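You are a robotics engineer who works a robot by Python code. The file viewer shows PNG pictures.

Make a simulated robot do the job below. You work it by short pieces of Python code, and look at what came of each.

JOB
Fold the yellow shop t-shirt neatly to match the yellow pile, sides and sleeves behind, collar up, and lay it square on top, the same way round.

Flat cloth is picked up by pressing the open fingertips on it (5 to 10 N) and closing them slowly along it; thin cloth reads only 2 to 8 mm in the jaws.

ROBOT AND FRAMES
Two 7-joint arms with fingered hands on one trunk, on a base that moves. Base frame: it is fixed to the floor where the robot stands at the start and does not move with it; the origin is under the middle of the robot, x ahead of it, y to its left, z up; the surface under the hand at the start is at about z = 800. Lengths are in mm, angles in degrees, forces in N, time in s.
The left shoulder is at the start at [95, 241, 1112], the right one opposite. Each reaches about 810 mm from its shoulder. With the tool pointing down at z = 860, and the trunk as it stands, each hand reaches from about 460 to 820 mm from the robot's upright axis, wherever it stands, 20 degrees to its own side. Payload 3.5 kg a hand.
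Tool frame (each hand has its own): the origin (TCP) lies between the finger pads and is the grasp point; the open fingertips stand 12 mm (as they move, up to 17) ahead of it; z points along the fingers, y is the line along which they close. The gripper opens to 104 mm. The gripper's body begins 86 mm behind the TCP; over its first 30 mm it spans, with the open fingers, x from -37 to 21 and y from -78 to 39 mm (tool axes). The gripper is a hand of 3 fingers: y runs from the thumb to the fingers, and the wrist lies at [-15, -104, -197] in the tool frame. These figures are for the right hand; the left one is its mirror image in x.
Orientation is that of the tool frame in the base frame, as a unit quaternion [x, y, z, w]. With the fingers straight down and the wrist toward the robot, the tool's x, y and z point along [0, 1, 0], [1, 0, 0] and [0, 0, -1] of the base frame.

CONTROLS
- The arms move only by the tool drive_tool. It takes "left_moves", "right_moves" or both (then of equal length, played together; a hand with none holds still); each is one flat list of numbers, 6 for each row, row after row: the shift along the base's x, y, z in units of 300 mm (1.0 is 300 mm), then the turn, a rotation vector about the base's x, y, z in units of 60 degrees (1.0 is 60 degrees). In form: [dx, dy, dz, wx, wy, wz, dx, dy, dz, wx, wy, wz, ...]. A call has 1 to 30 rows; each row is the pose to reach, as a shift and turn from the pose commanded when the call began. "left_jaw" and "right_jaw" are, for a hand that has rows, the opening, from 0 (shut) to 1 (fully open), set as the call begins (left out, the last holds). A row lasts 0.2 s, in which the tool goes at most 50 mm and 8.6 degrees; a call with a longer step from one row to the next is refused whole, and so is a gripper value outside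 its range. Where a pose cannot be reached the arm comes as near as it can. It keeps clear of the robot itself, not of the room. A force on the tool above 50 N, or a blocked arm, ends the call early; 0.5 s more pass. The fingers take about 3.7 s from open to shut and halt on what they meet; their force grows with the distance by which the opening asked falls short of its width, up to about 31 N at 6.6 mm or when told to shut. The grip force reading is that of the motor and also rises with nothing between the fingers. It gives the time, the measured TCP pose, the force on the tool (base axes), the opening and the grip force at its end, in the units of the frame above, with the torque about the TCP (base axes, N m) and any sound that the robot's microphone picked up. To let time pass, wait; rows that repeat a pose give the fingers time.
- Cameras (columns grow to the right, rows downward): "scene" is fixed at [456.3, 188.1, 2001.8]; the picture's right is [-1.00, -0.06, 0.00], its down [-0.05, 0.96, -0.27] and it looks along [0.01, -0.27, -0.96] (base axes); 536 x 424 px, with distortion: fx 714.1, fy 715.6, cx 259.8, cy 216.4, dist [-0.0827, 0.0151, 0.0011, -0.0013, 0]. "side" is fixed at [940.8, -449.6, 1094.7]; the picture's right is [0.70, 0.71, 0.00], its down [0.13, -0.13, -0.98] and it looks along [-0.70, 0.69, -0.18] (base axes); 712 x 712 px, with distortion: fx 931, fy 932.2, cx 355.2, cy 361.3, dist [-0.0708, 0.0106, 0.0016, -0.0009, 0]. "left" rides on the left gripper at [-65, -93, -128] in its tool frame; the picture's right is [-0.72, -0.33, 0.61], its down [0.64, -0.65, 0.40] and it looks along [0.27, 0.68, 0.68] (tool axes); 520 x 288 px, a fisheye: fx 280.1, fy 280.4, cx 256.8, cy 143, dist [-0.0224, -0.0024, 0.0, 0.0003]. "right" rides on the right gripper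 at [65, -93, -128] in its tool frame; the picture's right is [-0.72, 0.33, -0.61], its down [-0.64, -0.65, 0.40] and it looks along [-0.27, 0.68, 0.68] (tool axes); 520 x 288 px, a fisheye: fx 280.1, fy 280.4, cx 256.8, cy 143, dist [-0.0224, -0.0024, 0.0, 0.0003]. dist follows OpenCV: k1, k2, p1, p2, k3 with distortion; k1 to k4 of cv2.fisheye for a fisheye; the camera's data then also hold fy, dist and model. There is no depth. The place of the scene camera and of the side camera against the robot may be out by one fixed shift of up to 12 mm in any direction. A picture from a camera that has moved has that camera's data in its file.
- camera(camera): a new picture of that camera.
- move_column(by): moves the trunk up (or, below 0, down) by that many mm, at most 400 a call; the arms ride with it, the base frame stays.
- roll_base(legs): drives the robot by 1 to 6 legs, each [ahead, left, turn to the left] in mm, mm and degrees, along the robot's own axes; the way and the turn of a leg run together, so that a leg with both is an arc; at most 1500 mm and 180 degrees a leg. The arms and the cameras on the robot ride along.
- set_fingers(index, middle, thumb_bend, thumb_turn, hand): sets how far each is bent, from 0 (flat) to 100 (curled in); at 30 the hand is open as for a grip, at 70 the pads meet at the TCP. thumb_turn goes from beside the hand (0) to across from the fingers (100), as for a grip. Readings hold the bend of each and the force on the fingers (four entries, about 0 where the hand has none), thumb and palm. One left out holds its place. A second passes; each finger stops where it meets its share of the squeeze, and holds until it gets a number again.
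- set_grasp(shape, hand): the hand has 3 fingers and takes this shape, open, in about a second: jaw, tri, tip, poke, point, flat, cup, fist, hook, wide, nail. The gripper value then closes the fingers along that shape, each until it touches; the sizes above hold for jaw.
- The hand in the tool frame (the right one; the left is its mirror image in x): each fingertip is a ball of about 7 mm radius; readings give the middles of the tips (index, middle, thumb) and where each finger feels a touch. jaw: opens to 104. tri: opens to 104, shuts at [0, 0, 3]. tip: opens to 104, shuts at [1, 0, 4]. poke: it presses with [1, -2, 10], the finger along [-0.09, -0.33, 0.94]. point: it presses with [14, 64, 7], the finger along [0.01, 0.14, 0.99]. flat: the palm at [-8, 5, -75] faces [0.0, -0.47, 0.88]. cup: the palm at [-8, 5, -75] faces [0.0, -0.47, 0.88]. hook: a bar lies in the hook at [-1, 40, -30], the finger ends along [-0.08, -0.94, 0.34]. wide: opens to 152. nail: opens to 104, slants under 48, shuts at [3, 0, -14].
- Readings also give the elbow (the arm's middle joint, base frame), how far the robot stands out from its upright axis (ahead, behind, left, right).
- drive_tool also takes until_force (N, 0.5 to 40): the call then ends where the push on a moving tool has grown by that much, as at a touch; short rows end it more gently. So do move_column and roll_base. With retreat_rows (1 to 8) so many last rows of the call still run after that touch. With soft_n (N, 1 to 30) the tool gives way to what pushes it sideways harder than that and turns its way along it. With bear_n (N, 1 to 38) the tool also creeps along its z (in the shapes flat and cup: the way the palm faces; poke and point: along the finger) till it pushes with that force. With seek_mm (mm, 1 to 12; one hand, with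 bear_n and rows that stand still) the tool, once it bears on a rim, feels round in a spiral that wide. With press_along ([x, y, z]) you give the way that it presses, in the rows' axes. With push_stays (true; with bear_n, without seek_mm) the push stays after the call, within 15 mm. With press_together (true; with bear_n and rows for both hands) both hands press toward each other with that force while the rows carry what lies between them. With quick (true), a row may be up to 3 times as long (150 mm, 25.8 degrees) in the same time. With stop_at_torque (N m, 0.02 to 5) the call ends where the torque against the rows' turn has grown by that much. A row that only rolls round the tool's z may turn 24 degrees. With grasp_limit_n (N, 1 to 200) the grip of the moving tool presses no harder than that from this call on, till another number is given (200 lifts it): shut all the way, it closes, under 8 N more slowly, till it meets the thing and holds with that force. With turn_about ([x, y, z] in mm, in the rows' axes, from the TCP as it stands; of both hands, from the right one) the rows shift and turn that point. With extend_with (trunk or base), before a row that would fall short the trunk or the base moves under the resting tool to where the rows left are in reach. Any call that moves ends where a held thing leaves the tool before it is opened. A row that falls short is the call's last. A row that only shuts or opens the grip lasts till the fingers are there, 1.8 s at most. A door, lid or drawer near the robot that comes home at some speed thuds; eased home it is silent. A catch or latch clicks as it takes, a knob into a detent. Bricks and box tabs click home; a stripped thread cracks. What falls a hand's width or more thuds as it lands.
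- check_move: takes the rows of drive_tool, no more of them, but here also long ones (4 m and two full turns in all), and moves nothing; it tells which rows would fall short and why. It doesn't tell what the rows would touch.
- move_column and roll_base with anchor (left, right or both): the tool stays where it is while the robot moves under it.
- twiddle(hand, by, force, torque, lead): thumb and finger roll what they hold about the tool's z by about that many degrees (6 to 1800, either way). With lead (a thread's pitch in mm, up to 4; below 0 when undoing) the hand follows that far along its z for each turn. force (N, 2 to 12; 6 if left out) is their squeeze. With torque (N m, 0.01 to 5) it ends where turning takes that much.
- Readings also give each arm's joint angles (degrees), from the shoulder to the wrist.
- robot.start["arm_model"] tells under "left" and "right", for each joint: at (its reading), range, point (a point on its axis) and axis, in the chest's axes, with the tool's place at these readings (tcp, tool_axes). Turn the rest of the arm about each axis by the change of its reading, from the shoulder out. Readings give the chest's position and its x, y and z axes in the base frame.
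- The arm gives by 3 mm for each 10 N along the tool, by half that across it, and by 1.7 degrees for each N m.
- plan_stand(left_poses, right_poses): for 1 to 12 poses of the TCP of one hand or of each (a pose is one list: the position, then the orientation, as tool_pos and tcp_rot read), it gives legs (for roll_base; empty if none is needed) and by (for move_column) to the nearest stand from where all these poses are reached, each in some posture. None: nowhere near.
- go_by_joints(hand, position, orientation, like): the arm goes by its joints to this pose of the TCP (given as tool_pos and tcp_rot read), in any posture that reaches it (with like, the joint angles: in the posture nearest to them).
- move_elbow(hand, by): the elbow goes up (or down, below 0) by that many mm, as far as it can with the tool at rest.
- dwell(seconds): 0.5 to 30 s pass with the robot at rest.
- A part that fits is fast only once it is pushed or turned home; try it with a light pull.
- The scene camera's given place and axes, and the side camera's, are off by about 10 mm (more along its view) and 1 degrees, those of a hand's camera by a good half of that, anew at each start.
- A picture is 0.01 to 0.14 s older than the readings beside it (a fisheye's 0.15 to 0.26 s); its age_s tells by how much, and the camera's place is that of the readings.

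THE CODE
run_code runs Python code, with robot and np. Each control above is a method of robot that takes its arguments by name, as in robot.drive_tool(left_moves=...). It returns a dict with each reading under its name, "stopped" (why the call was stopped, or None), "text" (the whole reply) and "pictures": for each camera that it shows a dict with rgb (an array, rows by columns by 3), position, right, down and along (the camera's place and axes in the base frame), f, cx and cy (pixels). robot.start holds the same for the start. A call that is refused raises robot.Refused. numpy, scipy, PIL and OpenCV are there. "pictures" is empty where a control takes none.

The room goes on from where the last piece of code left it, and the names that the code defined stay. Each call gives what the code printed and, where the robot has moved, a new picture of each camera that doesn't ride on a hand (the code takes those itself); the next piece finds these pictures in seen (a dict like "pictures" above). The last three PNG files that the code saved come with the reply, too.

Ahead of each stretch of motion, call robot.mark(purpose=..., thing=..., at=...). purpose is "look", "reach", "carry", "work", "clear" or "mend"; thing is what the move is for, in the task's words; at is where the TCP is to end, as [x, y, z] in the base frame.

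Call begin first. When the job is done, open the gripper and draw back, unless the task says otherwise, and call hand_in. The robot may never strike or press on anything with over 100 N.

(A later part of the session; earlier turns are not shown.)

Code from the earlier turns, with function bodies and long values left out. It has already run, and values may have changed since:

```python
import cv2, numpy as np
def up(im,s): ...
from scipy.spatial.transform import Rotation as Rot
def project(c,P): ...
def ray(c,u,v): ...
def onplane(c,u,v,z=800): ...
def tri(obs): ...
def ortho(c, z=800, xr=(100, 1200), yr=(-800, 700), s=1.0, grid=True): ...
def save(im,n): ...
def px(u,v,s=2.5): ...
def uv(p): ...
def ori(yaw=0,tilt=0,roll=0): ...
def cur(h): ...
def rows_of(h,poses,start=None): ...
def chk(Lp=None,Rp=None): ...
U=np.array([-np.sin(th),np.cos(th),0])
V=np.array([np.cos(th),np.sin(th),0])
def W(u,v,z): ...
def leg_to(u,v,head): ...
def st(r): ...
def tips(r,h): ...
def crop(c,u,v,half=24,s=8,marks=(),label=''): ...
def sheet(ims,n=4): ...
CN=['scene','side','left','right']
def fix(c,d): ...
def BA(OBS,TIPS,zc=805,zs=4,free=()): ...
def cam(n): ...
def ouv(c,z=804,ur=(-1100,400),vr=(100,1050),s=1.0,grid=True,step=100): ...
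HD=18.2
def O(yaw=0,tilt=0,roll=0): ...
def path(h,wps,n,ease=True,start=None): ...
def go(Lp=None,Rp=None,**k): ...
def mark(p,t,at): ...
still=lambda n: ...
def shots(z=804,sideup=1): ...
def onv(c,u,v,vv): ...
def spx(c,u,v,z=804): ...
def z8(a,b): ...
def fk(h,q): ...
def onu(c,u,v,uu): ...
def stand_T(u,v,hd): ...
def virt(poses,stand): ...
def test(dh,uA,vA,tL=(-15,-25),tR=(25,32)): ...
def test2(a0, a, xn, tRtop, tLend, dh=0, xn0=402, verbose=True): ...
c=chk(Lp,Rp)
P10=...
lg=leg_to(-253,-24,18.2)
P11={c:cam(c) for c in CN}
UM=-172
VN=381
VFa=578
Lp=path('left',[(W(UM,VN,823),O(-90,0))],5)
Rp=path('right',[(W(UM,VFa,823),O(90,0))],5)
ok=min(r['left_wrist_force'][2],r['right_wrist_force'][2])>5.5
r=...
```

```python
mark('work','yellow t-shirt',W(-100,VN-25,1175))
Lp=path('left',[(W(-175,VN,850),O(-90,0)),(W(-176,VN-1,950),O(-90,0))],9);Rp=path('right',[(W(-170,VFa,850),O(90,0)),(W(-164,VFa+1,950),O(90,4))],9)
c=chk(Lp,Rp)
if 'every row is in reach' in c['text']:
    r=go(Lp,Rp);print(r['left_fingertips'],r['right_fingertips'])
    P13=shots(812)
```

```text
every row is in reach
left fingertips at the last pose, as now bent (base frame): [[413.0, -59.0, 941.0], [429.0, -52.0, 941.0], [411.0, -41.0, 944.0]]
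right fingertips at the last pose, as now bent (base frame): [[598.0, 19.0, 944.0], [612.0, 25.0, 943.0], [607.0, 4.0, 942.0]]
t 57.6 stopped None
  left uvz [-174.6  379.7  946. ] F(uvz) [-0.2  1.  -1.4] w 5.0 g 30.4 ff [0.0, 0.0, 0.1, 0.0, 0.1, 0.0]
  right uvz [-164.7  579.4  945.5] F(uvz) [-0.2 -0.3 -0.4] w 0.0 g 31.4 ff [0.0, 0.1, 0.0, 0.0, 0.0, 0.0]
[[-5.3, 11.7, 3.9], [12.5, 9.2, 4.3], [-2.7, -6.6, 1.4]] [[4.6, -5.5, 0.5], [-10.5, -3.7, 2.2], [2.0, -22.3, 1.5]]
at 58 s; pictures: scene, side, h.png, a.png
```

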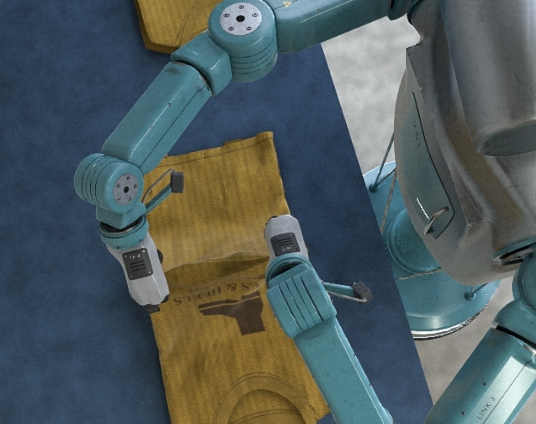

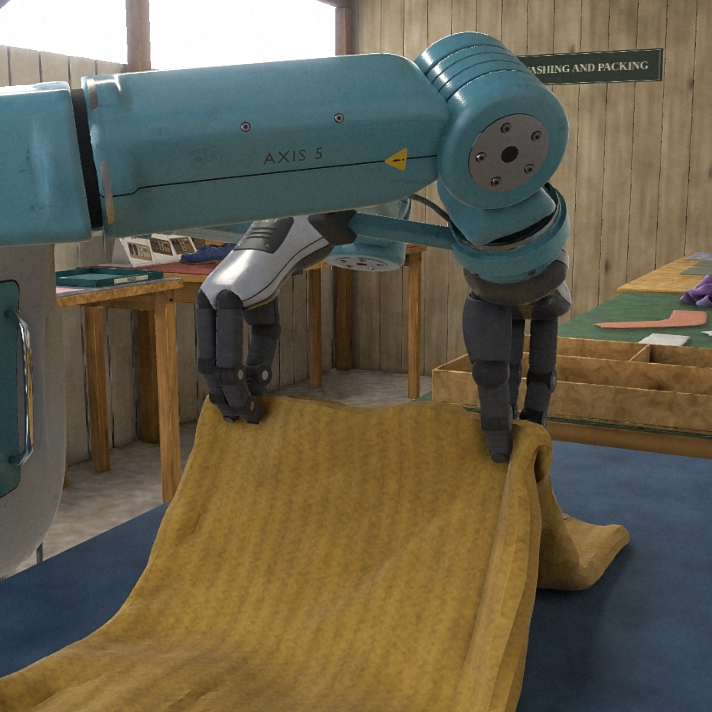

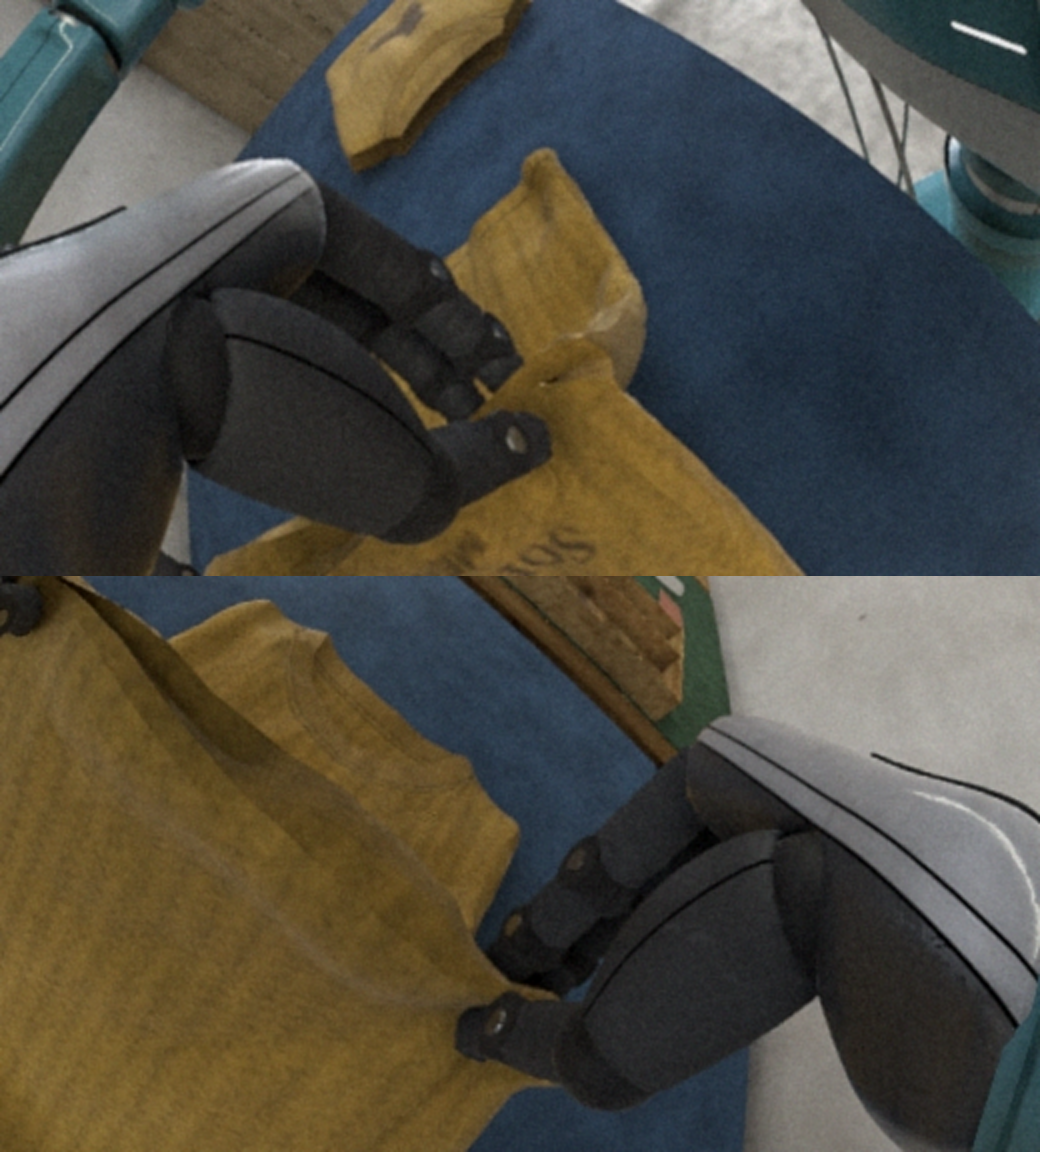

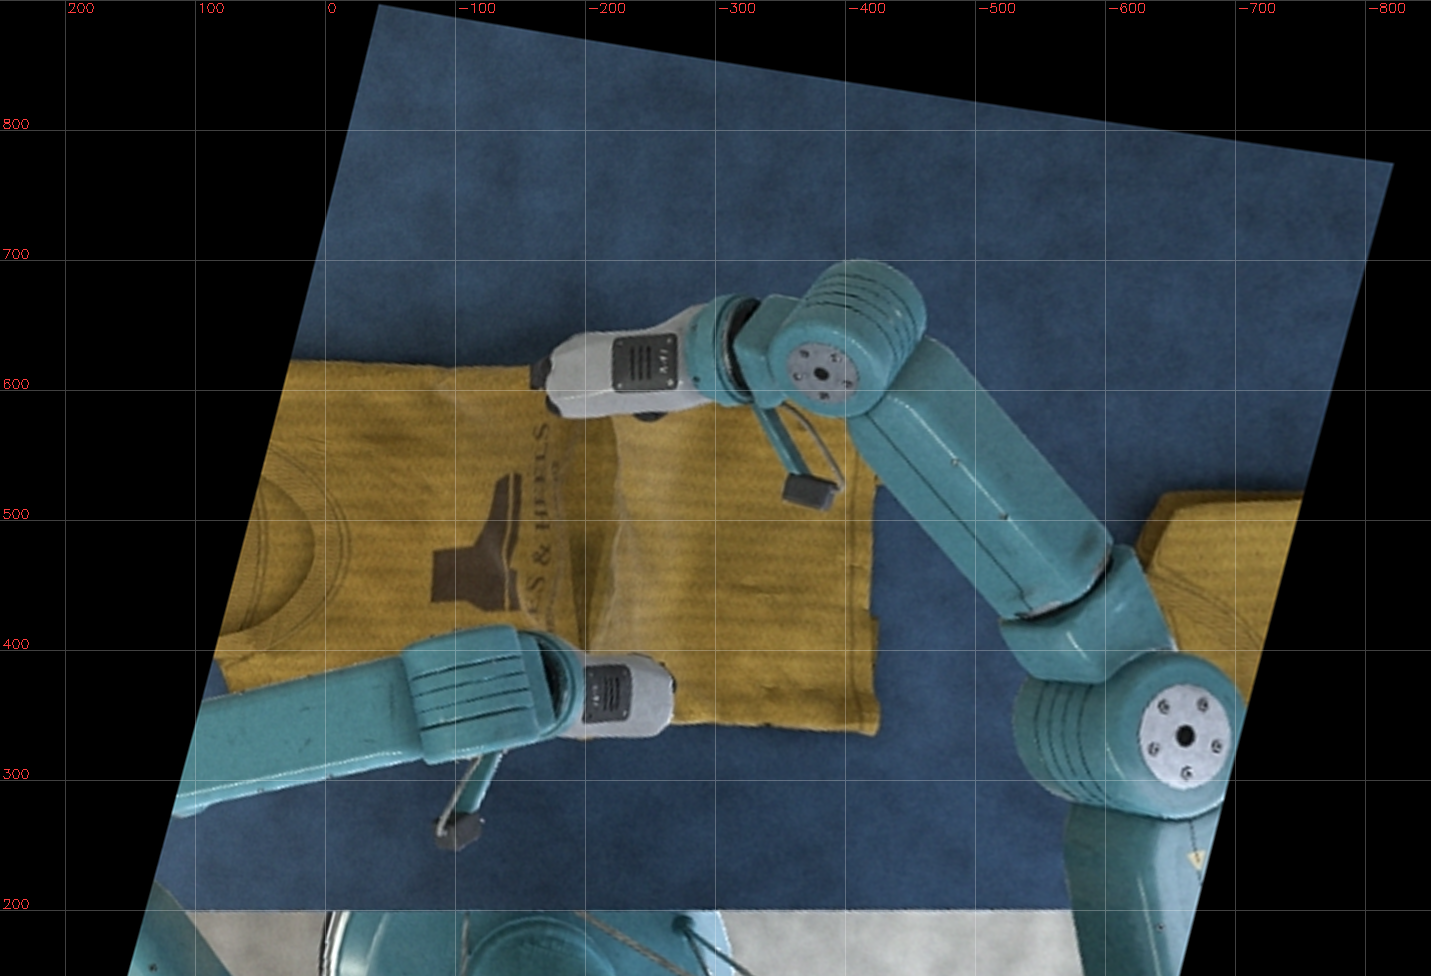

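```python
PL=np.array([0,2,3.]);PR=np.array([0,-13.5,1.5]);G=200
def pair(u,v,z,tl,tr,yaw=0):
    # u,v,z: middle of the two pinch points; yaw: turn of the pinch line about z
    d=Rot.from_euler('z',yaw,degrees=True).apply(V)*G/2;c=W(u,v,z)
    ql=O(-90+yaw,tl);qr=O(90+yaw,tr)
    return (c-d-ql.apply(PL),ql),(c+d-qr.apply(PR),qr)
def both(wps,n,ease=True):
    ps=[pair(*w) for w in wps]
    return path('left',[p[0] for p in ps],n,ease),path('right',[p[1] for p in ps],n,ease)
Lp,Rp=both([(-160,472,1060,0,14),(-110,455,1175,-4,26)],15)
c=chk(Lp,Rp)
if 'every row is in reach' in c['text']:
    r=go(Lp+[Lp[-1]]*3,Rp+[Rp[-1]]*3);print(r['left_fingertips'],r['right_fingertips'])
    P14=shots(812)
```

```text
every row is in reach
left fingertips at the last pose, as now bent (base frame): [[369.0, -4.0, 1173.0], [385.0, 4.0, 1173.0], [367.0, 14.0, 1177.0]]
right fingertips at the last pose, as now bent (base frame): [[554.0, 75.0, 1179.0], [568.0, 81.0, 1179.0], [562.0, 62.0, 1171.0]]
t 61.8 stopped None
  left uvz [-107.6  354.8 1178. ] F(uvz) [-0.1  0.8 -0.8] w 4.9 g 30.7 ff [0.0, 0.0, 0.0, 0.1, 0.1, 0.0]
  right uvz [ -98.   554.8 1182.2] F(uvz) [ 0.9  0.5 -0.2] w 0.0 g 31.0 ff [0.1, 0.0, 0.1, 0.0, 0.0, 0.0]
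[[-5.3, 11.7, 3.9], [12.5, 9.2, 4.3], [-2.7, -6.6, 1.4]] [[6.1, -4.4, 1.0], [-9.6, -2.4, 3.3], [1.8, -21.0, 2.3]]
at 63 s; pictures: scene, side, h.png, a.png
```

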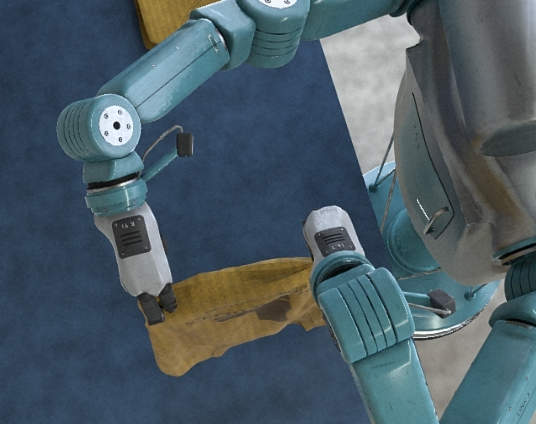

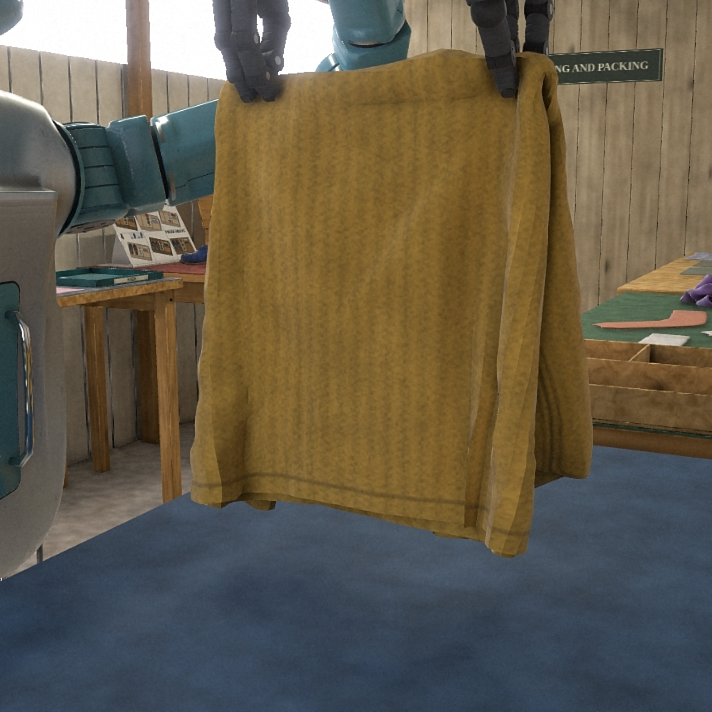

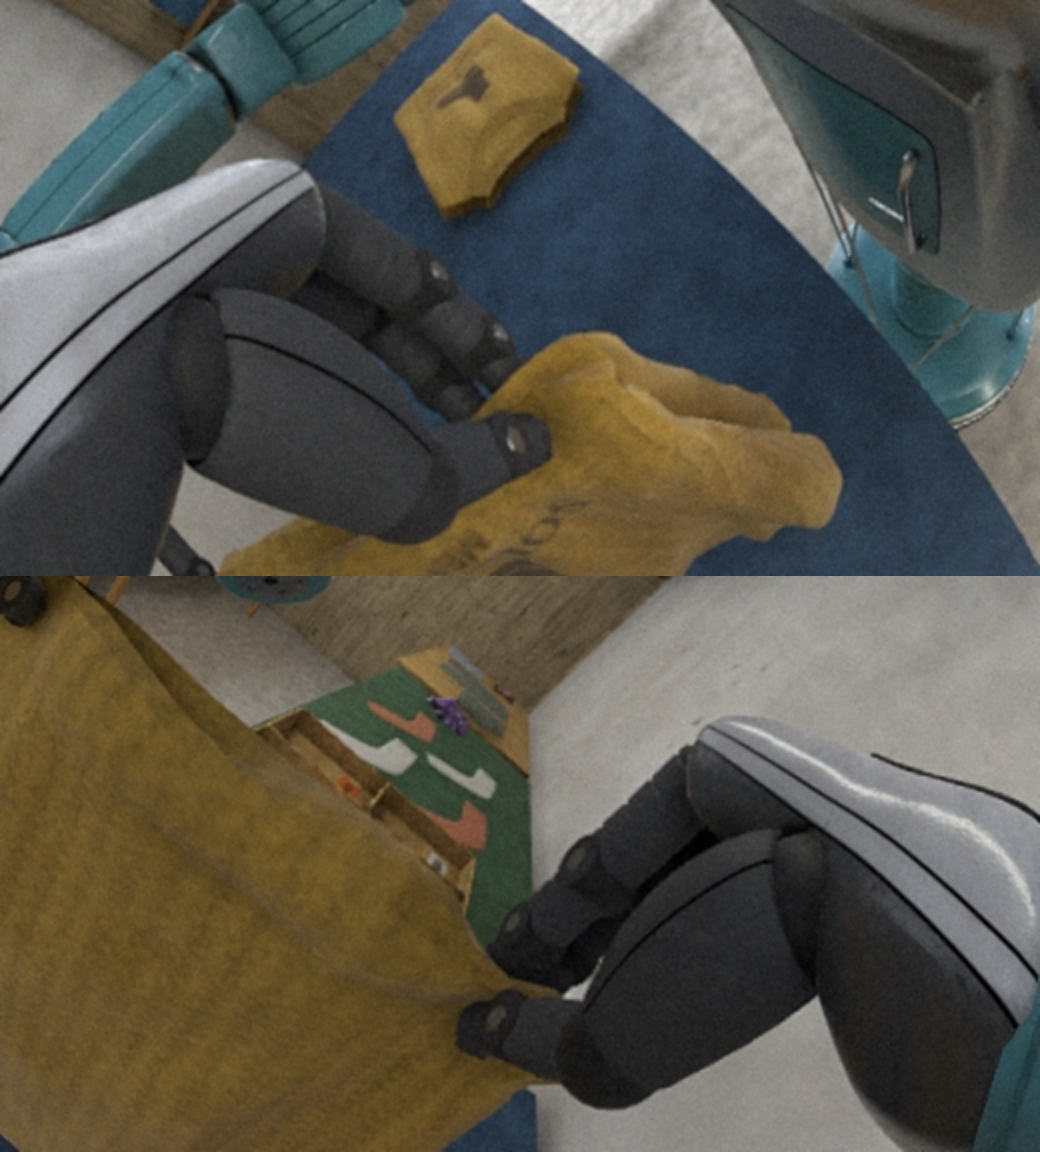

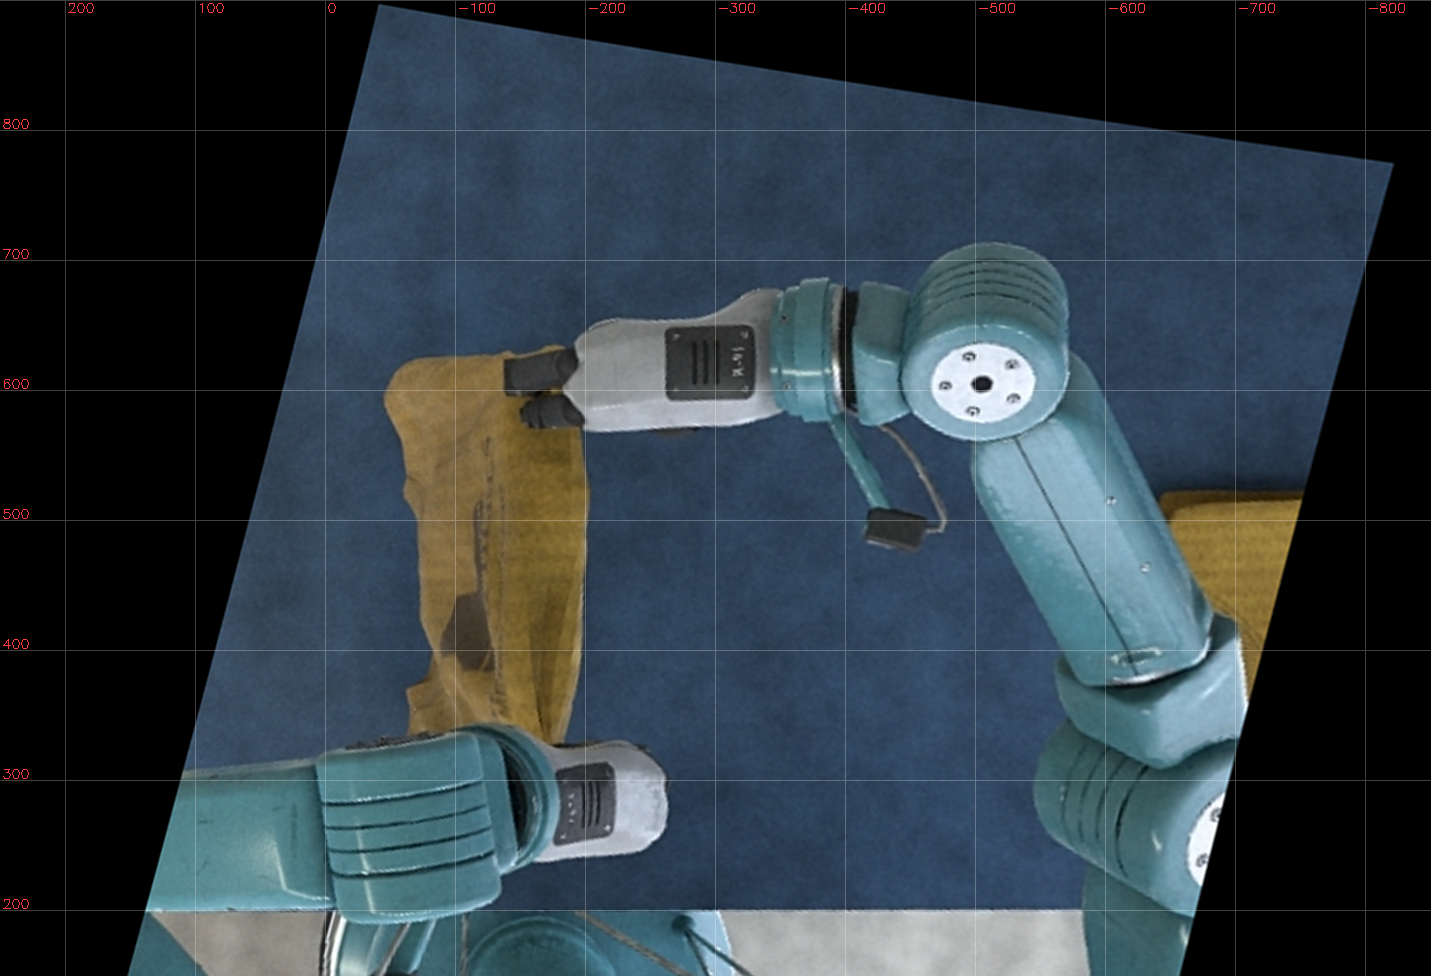

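```python
d=P14['side'];lc=P14['left'];s=P14['scene']
for n,p,vv in [('hem near corner',(192,502),322),('hem far corner',(526,553),592),('hem mid',(350,508),455),('far shoulder',(590,477),585),('top near',(222,90),322),('top far',(550,58),590)]:
    print(n,uv(onv(d,*p,vv)))
print('hem near tri',[ (uv(a),b) for a,b in [tri([(d,192,502),(lc,790/2,428/2)])]])
print('far sh tri',[ (uv(a),b) for a,b in [tri([(d,588,477),(s,*spx(s,-55,610,812))])]])
save(np.vstack([ouv(P14['left'],z=835,ur=(-1100,-550),vr=(180,580),s=2,step=50),ouv(P13['left'],z=835,ur=(-1100,-550),vr=(180,580),s=2,step=50)]),'a.png')
```

```text
hem near corner [-163.4  322.   857.4]
hem far corner [-158.6  592.   861.4]
hem mid [-148.7  455.   868.6]
far shoulder [ 61.1 585.  850. ]
top near [-105.9  322.  1177.5]
top far [-128.7  590.  1182.5]
hem near tri [(array([-134.9,  307.6,  846.1]), [5.9, 5.9])]
far sh tri [(array([-48.6, 604.7, 884.3]), [2.3, 2.3])]
at 63 s; pictures: a.png
```

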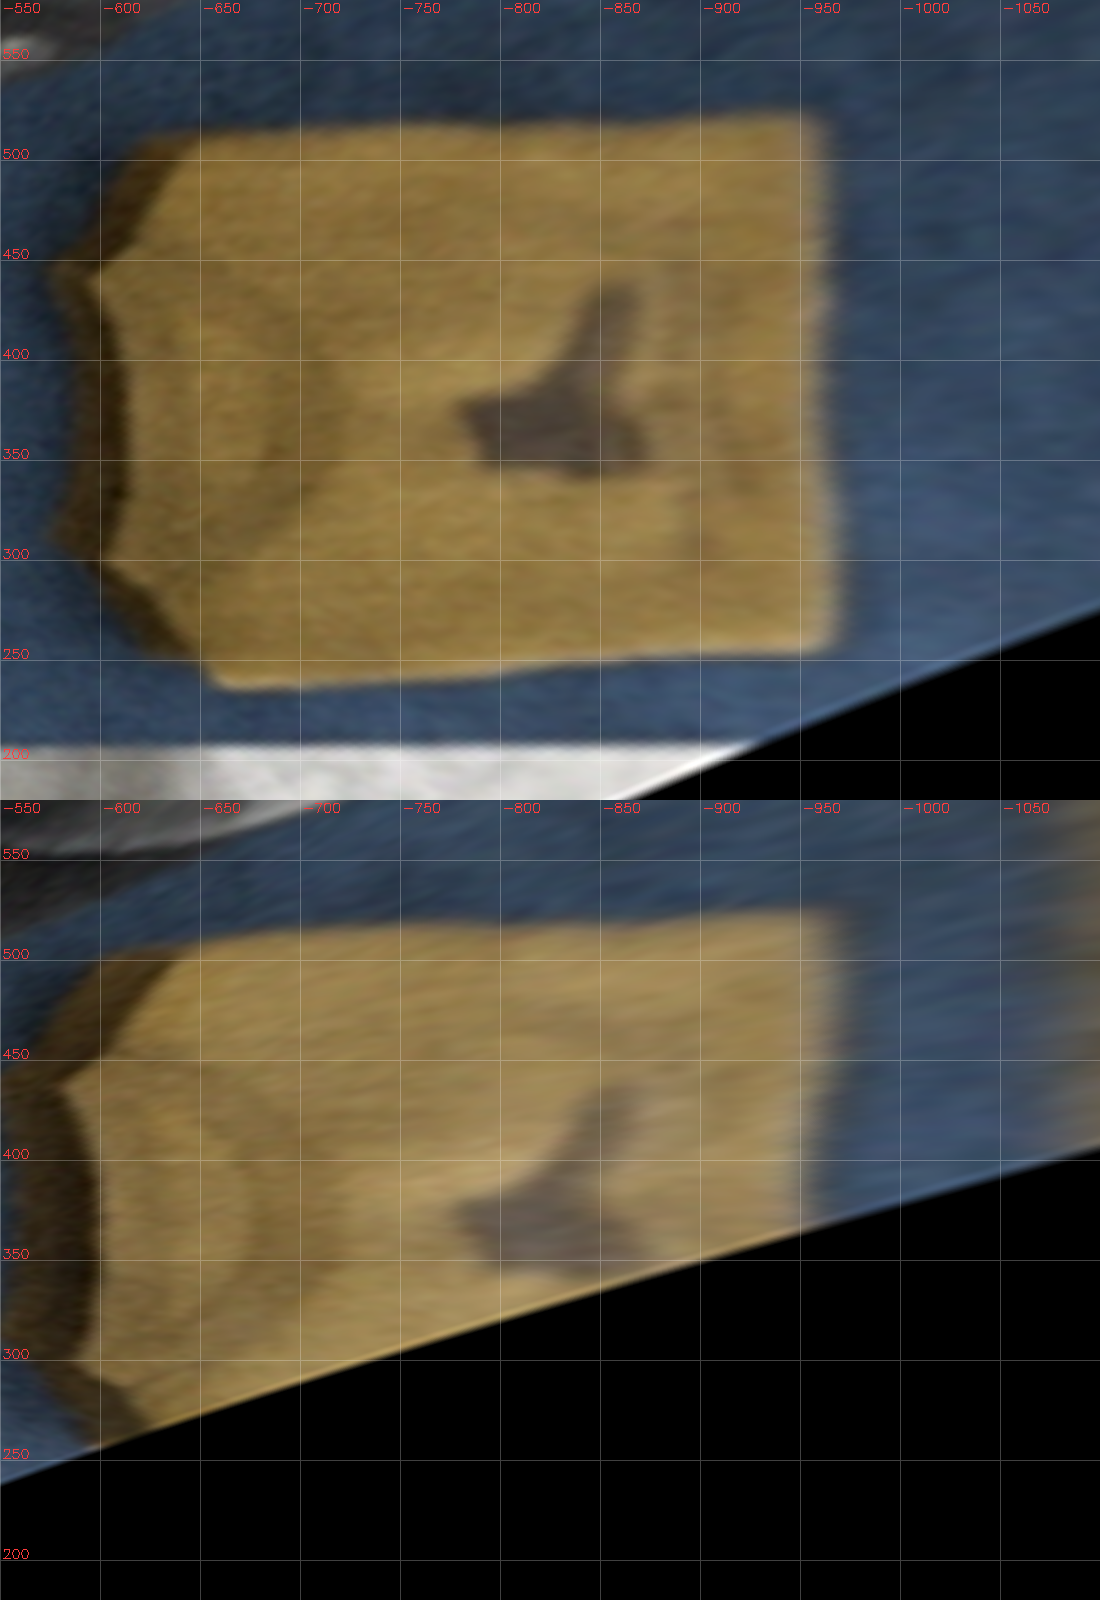

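```python
l11=P11['left']
for p in [(125,65),(200,105),(245,120)]: print('wall foot',uv(onplane(l11,p[0]/2,p[1]/2,0)))
for p in [(235,120),(300,160)]: print('wall foot',uv(onplane(lc,p[0]/2,p[1]/2,0)))
print('table end',uv(onplane(lc,400/2,60/2,800)),uv(onplane(lc,320/2,145/2,800)))
YW=2.5
def vc(u): return 373+(-u-645)*np.tan(np.radians(YW))
LAY=[(-575,1152,-4,26),(-620,1141,-4,27),(-665,1122,-5,28),(-715,1080,-8,30),(-808,990,-14,30),(-876,920,-18,30),(-942,860,-20,30)]
for stB in [(-734,-101),(-745,-101),(-755,-101),(-745,-90)]:
  for tl in (-20,-28):
    ps=[pair(u,vc(u),z,a*tl/-20,b,YW) for u,z,a,b in LAY]
    A=(*stB,HD+YW)
    t=robot.check_move(left_moves=rows_of('left',virt([p[0] for p in ps],A)),right_moves=rows_of('right',virt([p[1] for p in ps],A)))['text']
    print(stB,tl,' | '.join(l.split('degrees')[0] for l in t.split('\n') if 'fingertips' not in l))
```

```text
wall foot [14535.6 -6356.1     0. ]
wall foot [-10015.2   4696.1      0. ]
wall foot [-5331.6  2501.      0. ]
wall foot [-5289.   2595.5    -0. ]
wall foot [-3180.4  1676.3     0. ]
table end [-1191.5   468.5   800. ] [-1207.5   745.6   800. ]
(-734, -101) -20 left hand would fall short: row 7 (row 7: joint 2 at its end (1 is at the shoulder); short by 16.0 mm and 0.0 
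(-734, -101) -28 left hand would fall short: row 7 (row 7: joint 2 at its end (1 is at the shoulder); short by 52.0 mm and 1.0 
(-745, -101) -20 every row is in reach
(-745, -101) -28 left hand would fall short: row 7 (row 7: joint 2 at its end (1 is at the shoulder); short by 39.0 mm and 1.0 
(-755, -101) -20 every row is in reach
(-755, -101) -28 left hand would fall short: row 7 (row 7: joint 2 at its end (1 is at the shoulder); short by 27.0 mm and 1.0 
(-745, -90) -20 every row is in reach
(-745, -90) -28 left hand would fall short: row 7 (row 7: joint 2 at its end (1 is at the shoulder); short by 37.0 mm and 1.0
at 63 s; pictures: scene, side
```

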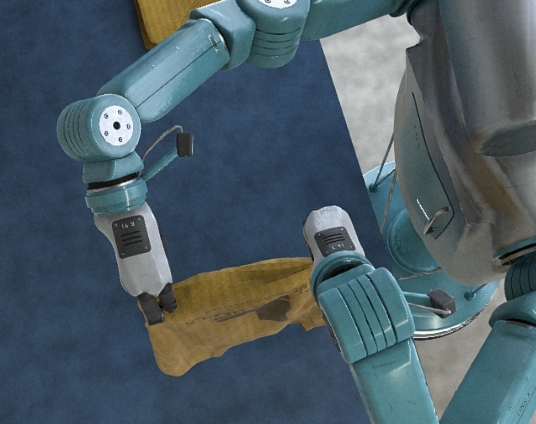

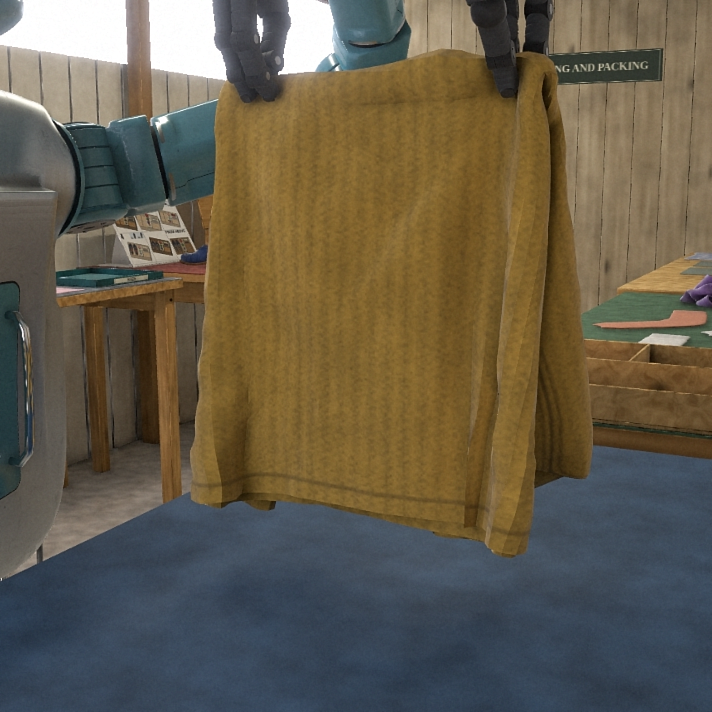

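```python
lg=leg_to(-752,-101,HD+YW);print(lg)
mark('carry','yellow t-shirt',pair(-942,vc(-942),860,-20,30,YW)[0][0])
r=st(robot.roll_base(legs=[lg]));print(uv(np.array(r['robot x, y, heading'])))
def pinch_now():
    a=cur('left');b=cur('right');pa=a[0]+a[1].apply(PL);pb=b[0]+b[1].apply(PR)
    print('pinches',uv(pa),uv(pb),'mid',uv((pa+pb)/2),'yaw',np.degrees(np.arctan2((pb-pa)@U,(pb-pa)@V)))
pinch_now()
P15=shots(835)
```

```text
[-90.64591304051689, -496.2334004210994, 2.3000000000000007]
t 65.8 stopped None
  left uvz [-589.4  268.2 1177.9] F(uvz) [-0.3  0.3 -1.2] w 4.9 g 30.9 ff [0.0, 0.0, 0.0, 0.0, 0.1, 0.1]
  right uvz [-577.3  468.  1182. ] F(uvz) [ 1.4  0.2 -0.3] w 0.0 g 31.2 ff [0.0, 0.1, 0.0, 0.0, 0.1, 0.1]
[-740.5 -102.6   19.2]
pinches [-591.2  268.3 1174.8] [-588.7  468.2 1174.7] mid [-589.9  368.2 1174.7] yaw 0.7039866154563494
at 67 s; pictures: scene, side, h.png, a.png
```

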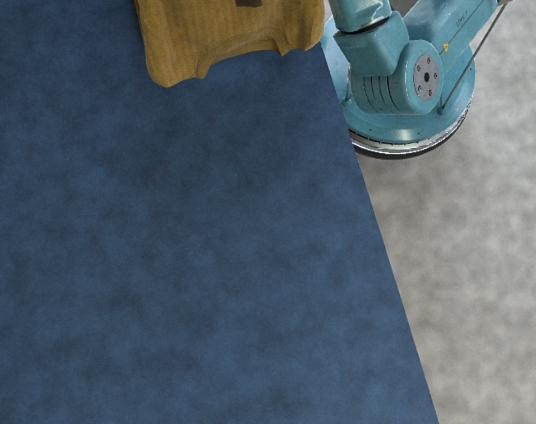

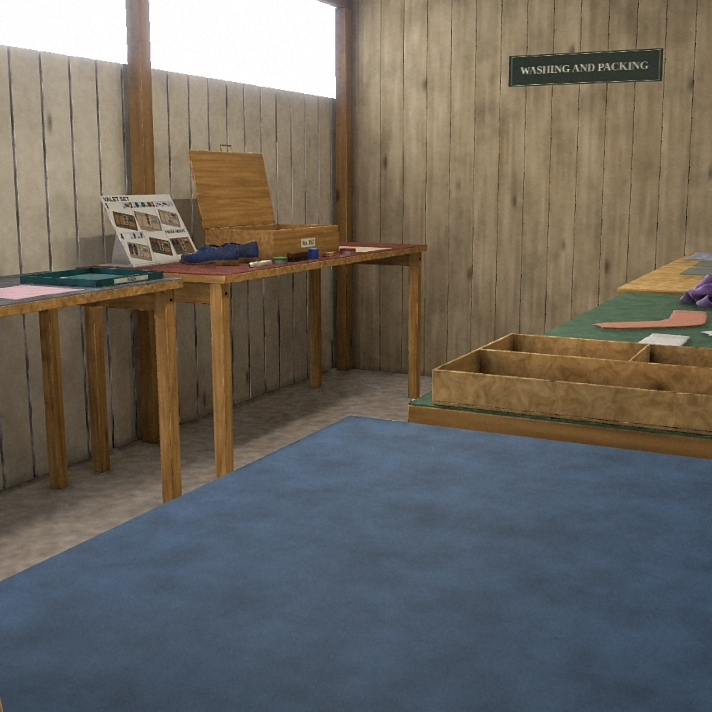

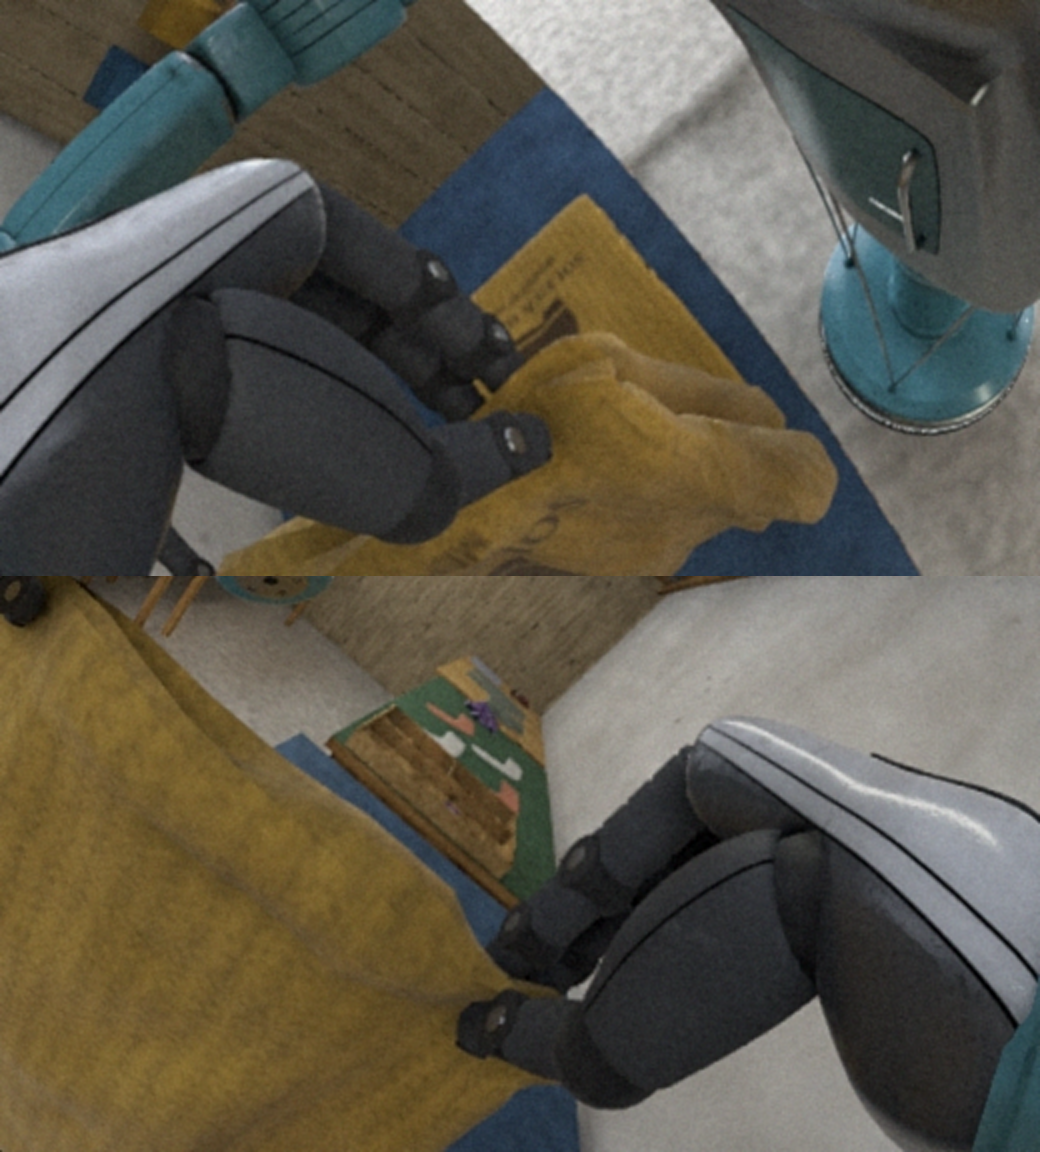

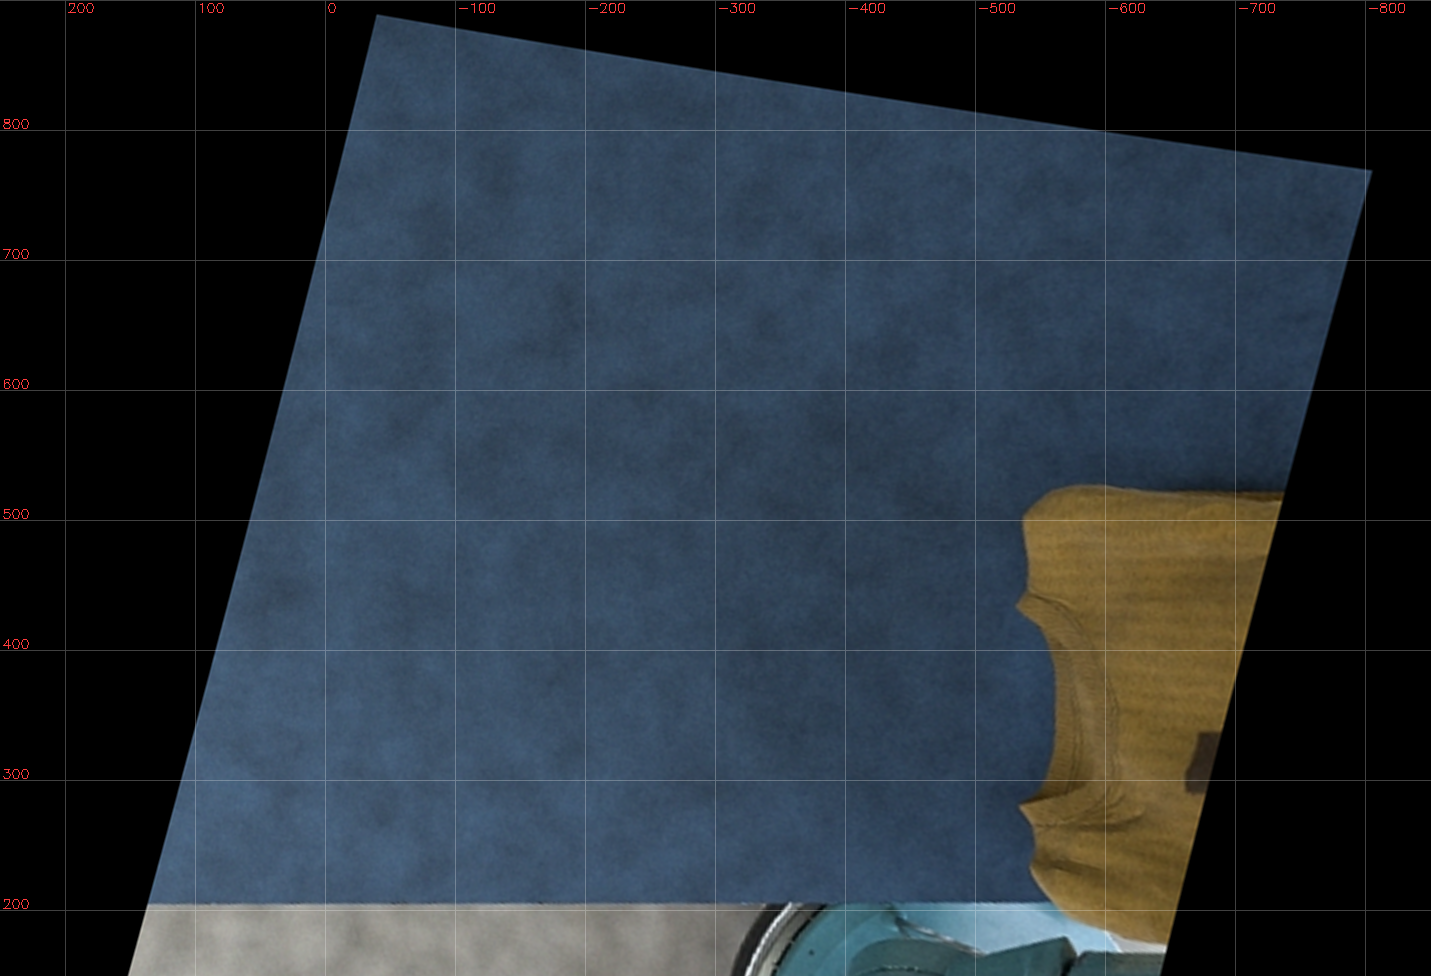

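```python
l15=P15['left']
for p in [(466,2),(510,50),(548,88)]: print('foot?',uv(onplane(l15,p[0]/2,p[1]/2,0)),np.round(uv(ray(l15,p[0]/2,p[1]/2)*1000)))
for p in [(0,112),(20,125),(355,205)]: print('left edge',np.round(uv(ray(l15,p[0]/2,p[1]/2)*1000)))
print(uv(l15['position']))
for p in [(418,2),(390,0)]: print('P14',uv(onplane(lc,p[0]/2,p[1]/2,0)))
print('table end',uv(onplane(l15,550/2,90/2,800)),uv(onplane(l15,405/2,228/2,800)))
save(ouv(l15,z=835,ur=(-1250,-550),vr=(150,600),s=2,step=50),'a.png')
save(up(np.clip(255*(l15['rgb']/255.)**0.7,0,255).astype(np.uint8),3),'b.png')
```

```text
foot? [-3444.    205.2     0. ] [-914.    1. -406.]
foot? [-2717.1   220.      0. ] [-861.    8. -509.]
foot? [-2305.1   214.7     0. ] [-808.    6. -588.]
left edge [-810.  561.  172.]
left edge [-814.  567.  127.]
left edge [-795.  384. -469.]
[-520.4  200.9 1299. ]
P14 [-3508.5   461.3     0. ]
P14 [-3962.6   604.5     0. ]
table end [-1198.8   206.    800. ] [-1200.2   519.8   800. ]
at 67 s; pictures: a.png, b.png
```

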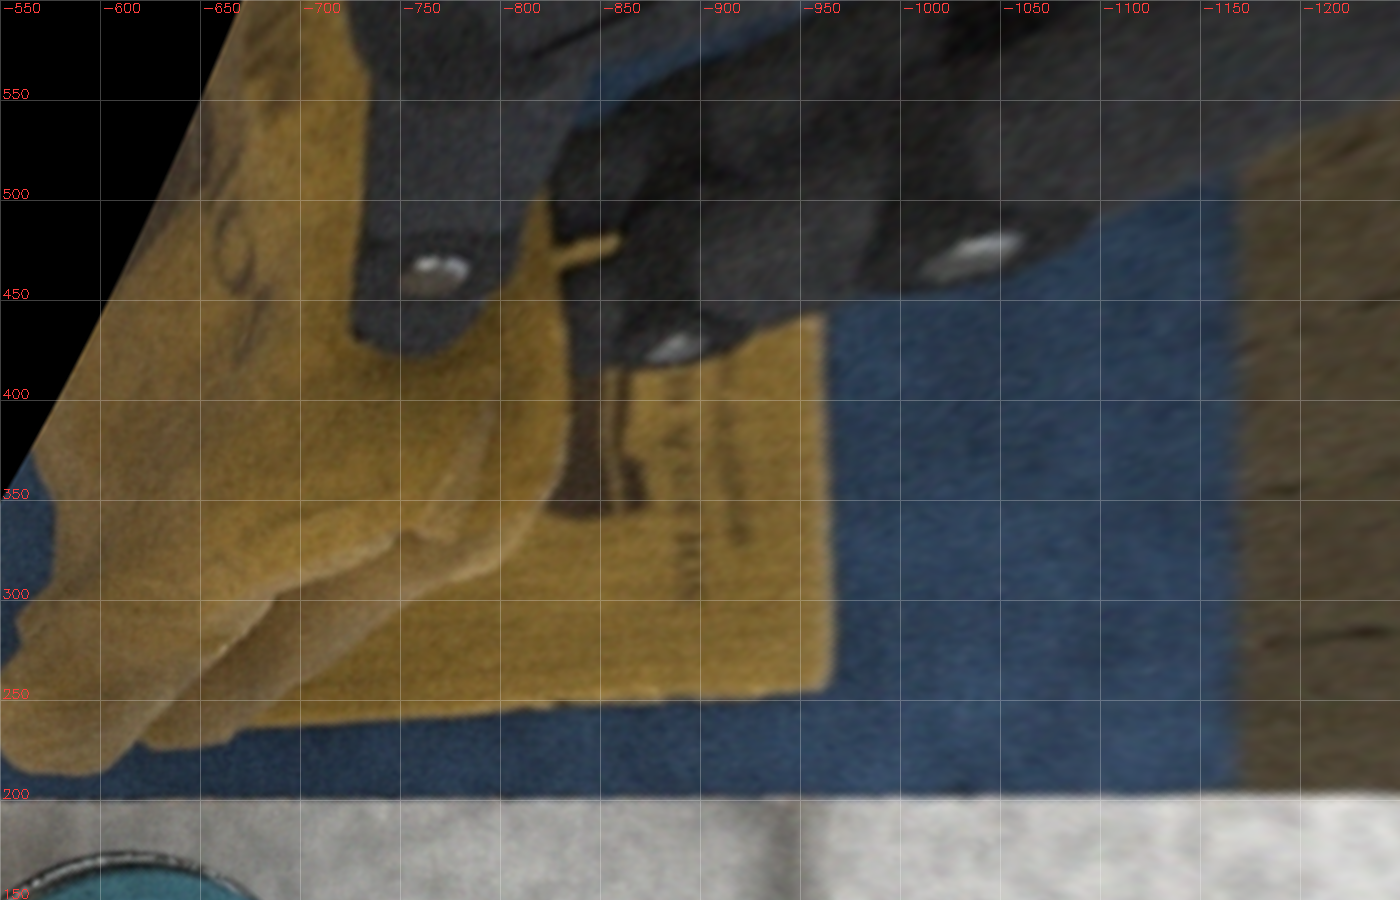

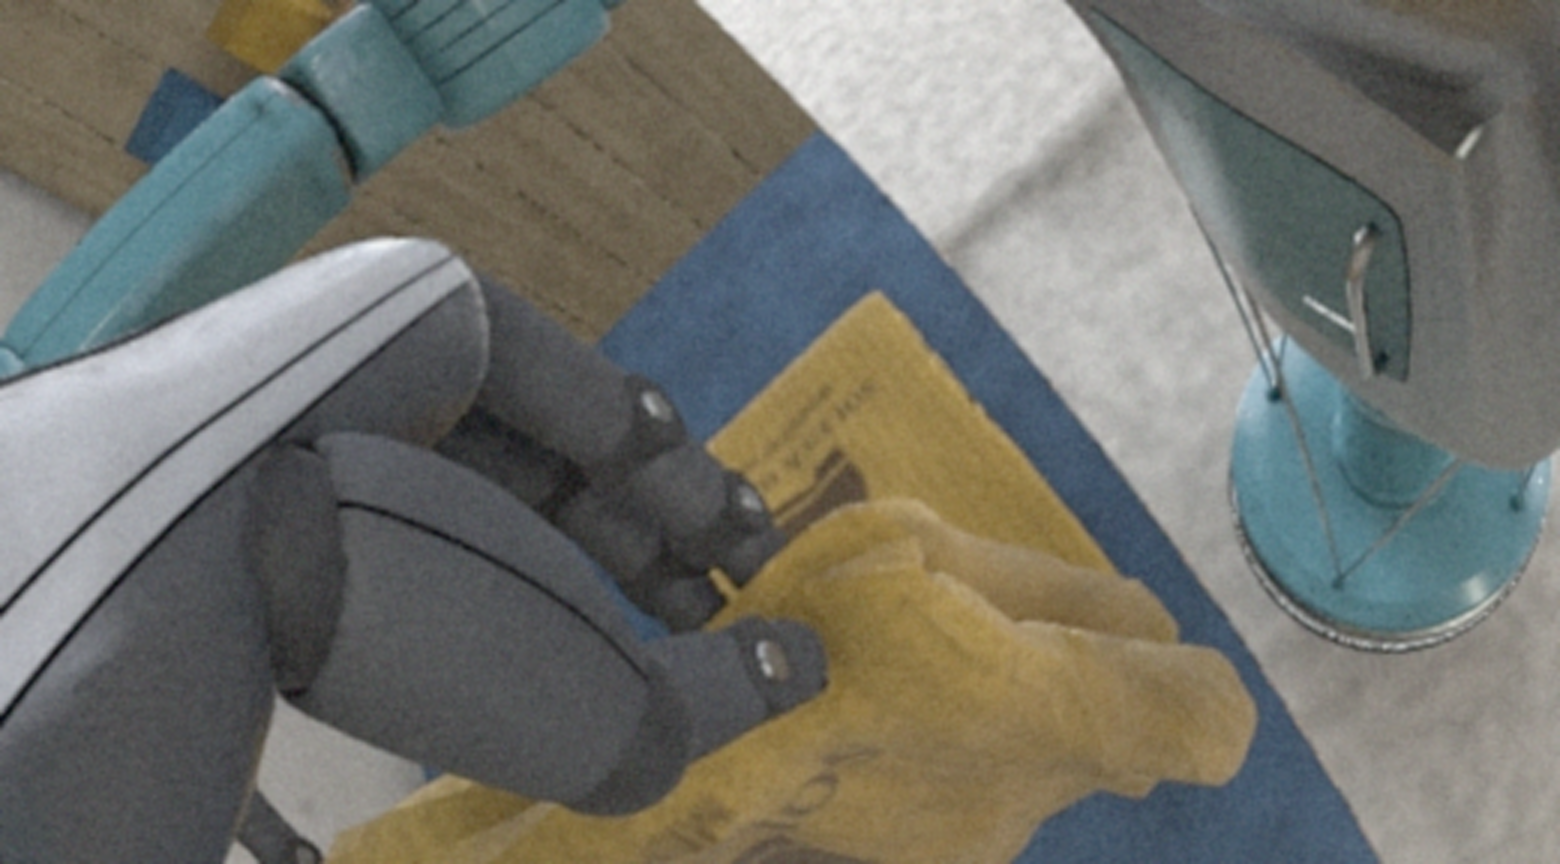

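```python
def lay(L,n,ease=True): return both([(u,vc(u)+dv,z,a,b,YW) for u,z,a,b,dv in L],n,ease)
LA=[(-592,1152,-4,26,5),(-625,1139,-4,27,6),(-668,1120,-5,28,6),(-718,1080,-8,30,5)]
LB=[(-808,990,-13,30,4),(-876,920,-16,30,3),(-942,860,-16,30,2)]
Lp,Rp=lay(LA+LB,30);c=chk(Lp,Rp)
Lp,Rp=lay(LA,13)
if 'every row is in reach' in c['text']:
    r=go(Lp,Rp);pinch_now()
    P16=shots(845)
```

```text
every row is in reach
left fingertips at the last pose, as now bent (base frame): [[567.0, -819.0, 856.0], [583.0, -811.0, 857.0], [565.0, -802.0, 864.0]]
right fingertips at the last pose, as now bent (base frame): [[748.0, -732.0, 864.0], [762.0, -725.0, 864.0], [758.0, -744.0, 856.0]]
t 70.8 stopped None
  left uvz [-721.6  281.2 1082.8] F(uvz) [-0.4  0.5 -0.7] w 4.8 g 31.2 ff [0.1, 0.0, 0.1, 0.0, 0.0, 0.0]
  right uvz [-703.7  480.5 1088.1] F(uvz) [1.4 0.  0.1] w 0.0 g 31.4 ff [0.0, 0.0, 0.1, 0.0, 0.0, 0.0]
pinches [-723.2  281.3 1079.5] [-714.6  480.9 1080.1] mid [-718.9  381.1 1079.8] yaw 2.4469854481748214
at 72 s; pictures: scene, side, h.png, a.png
```

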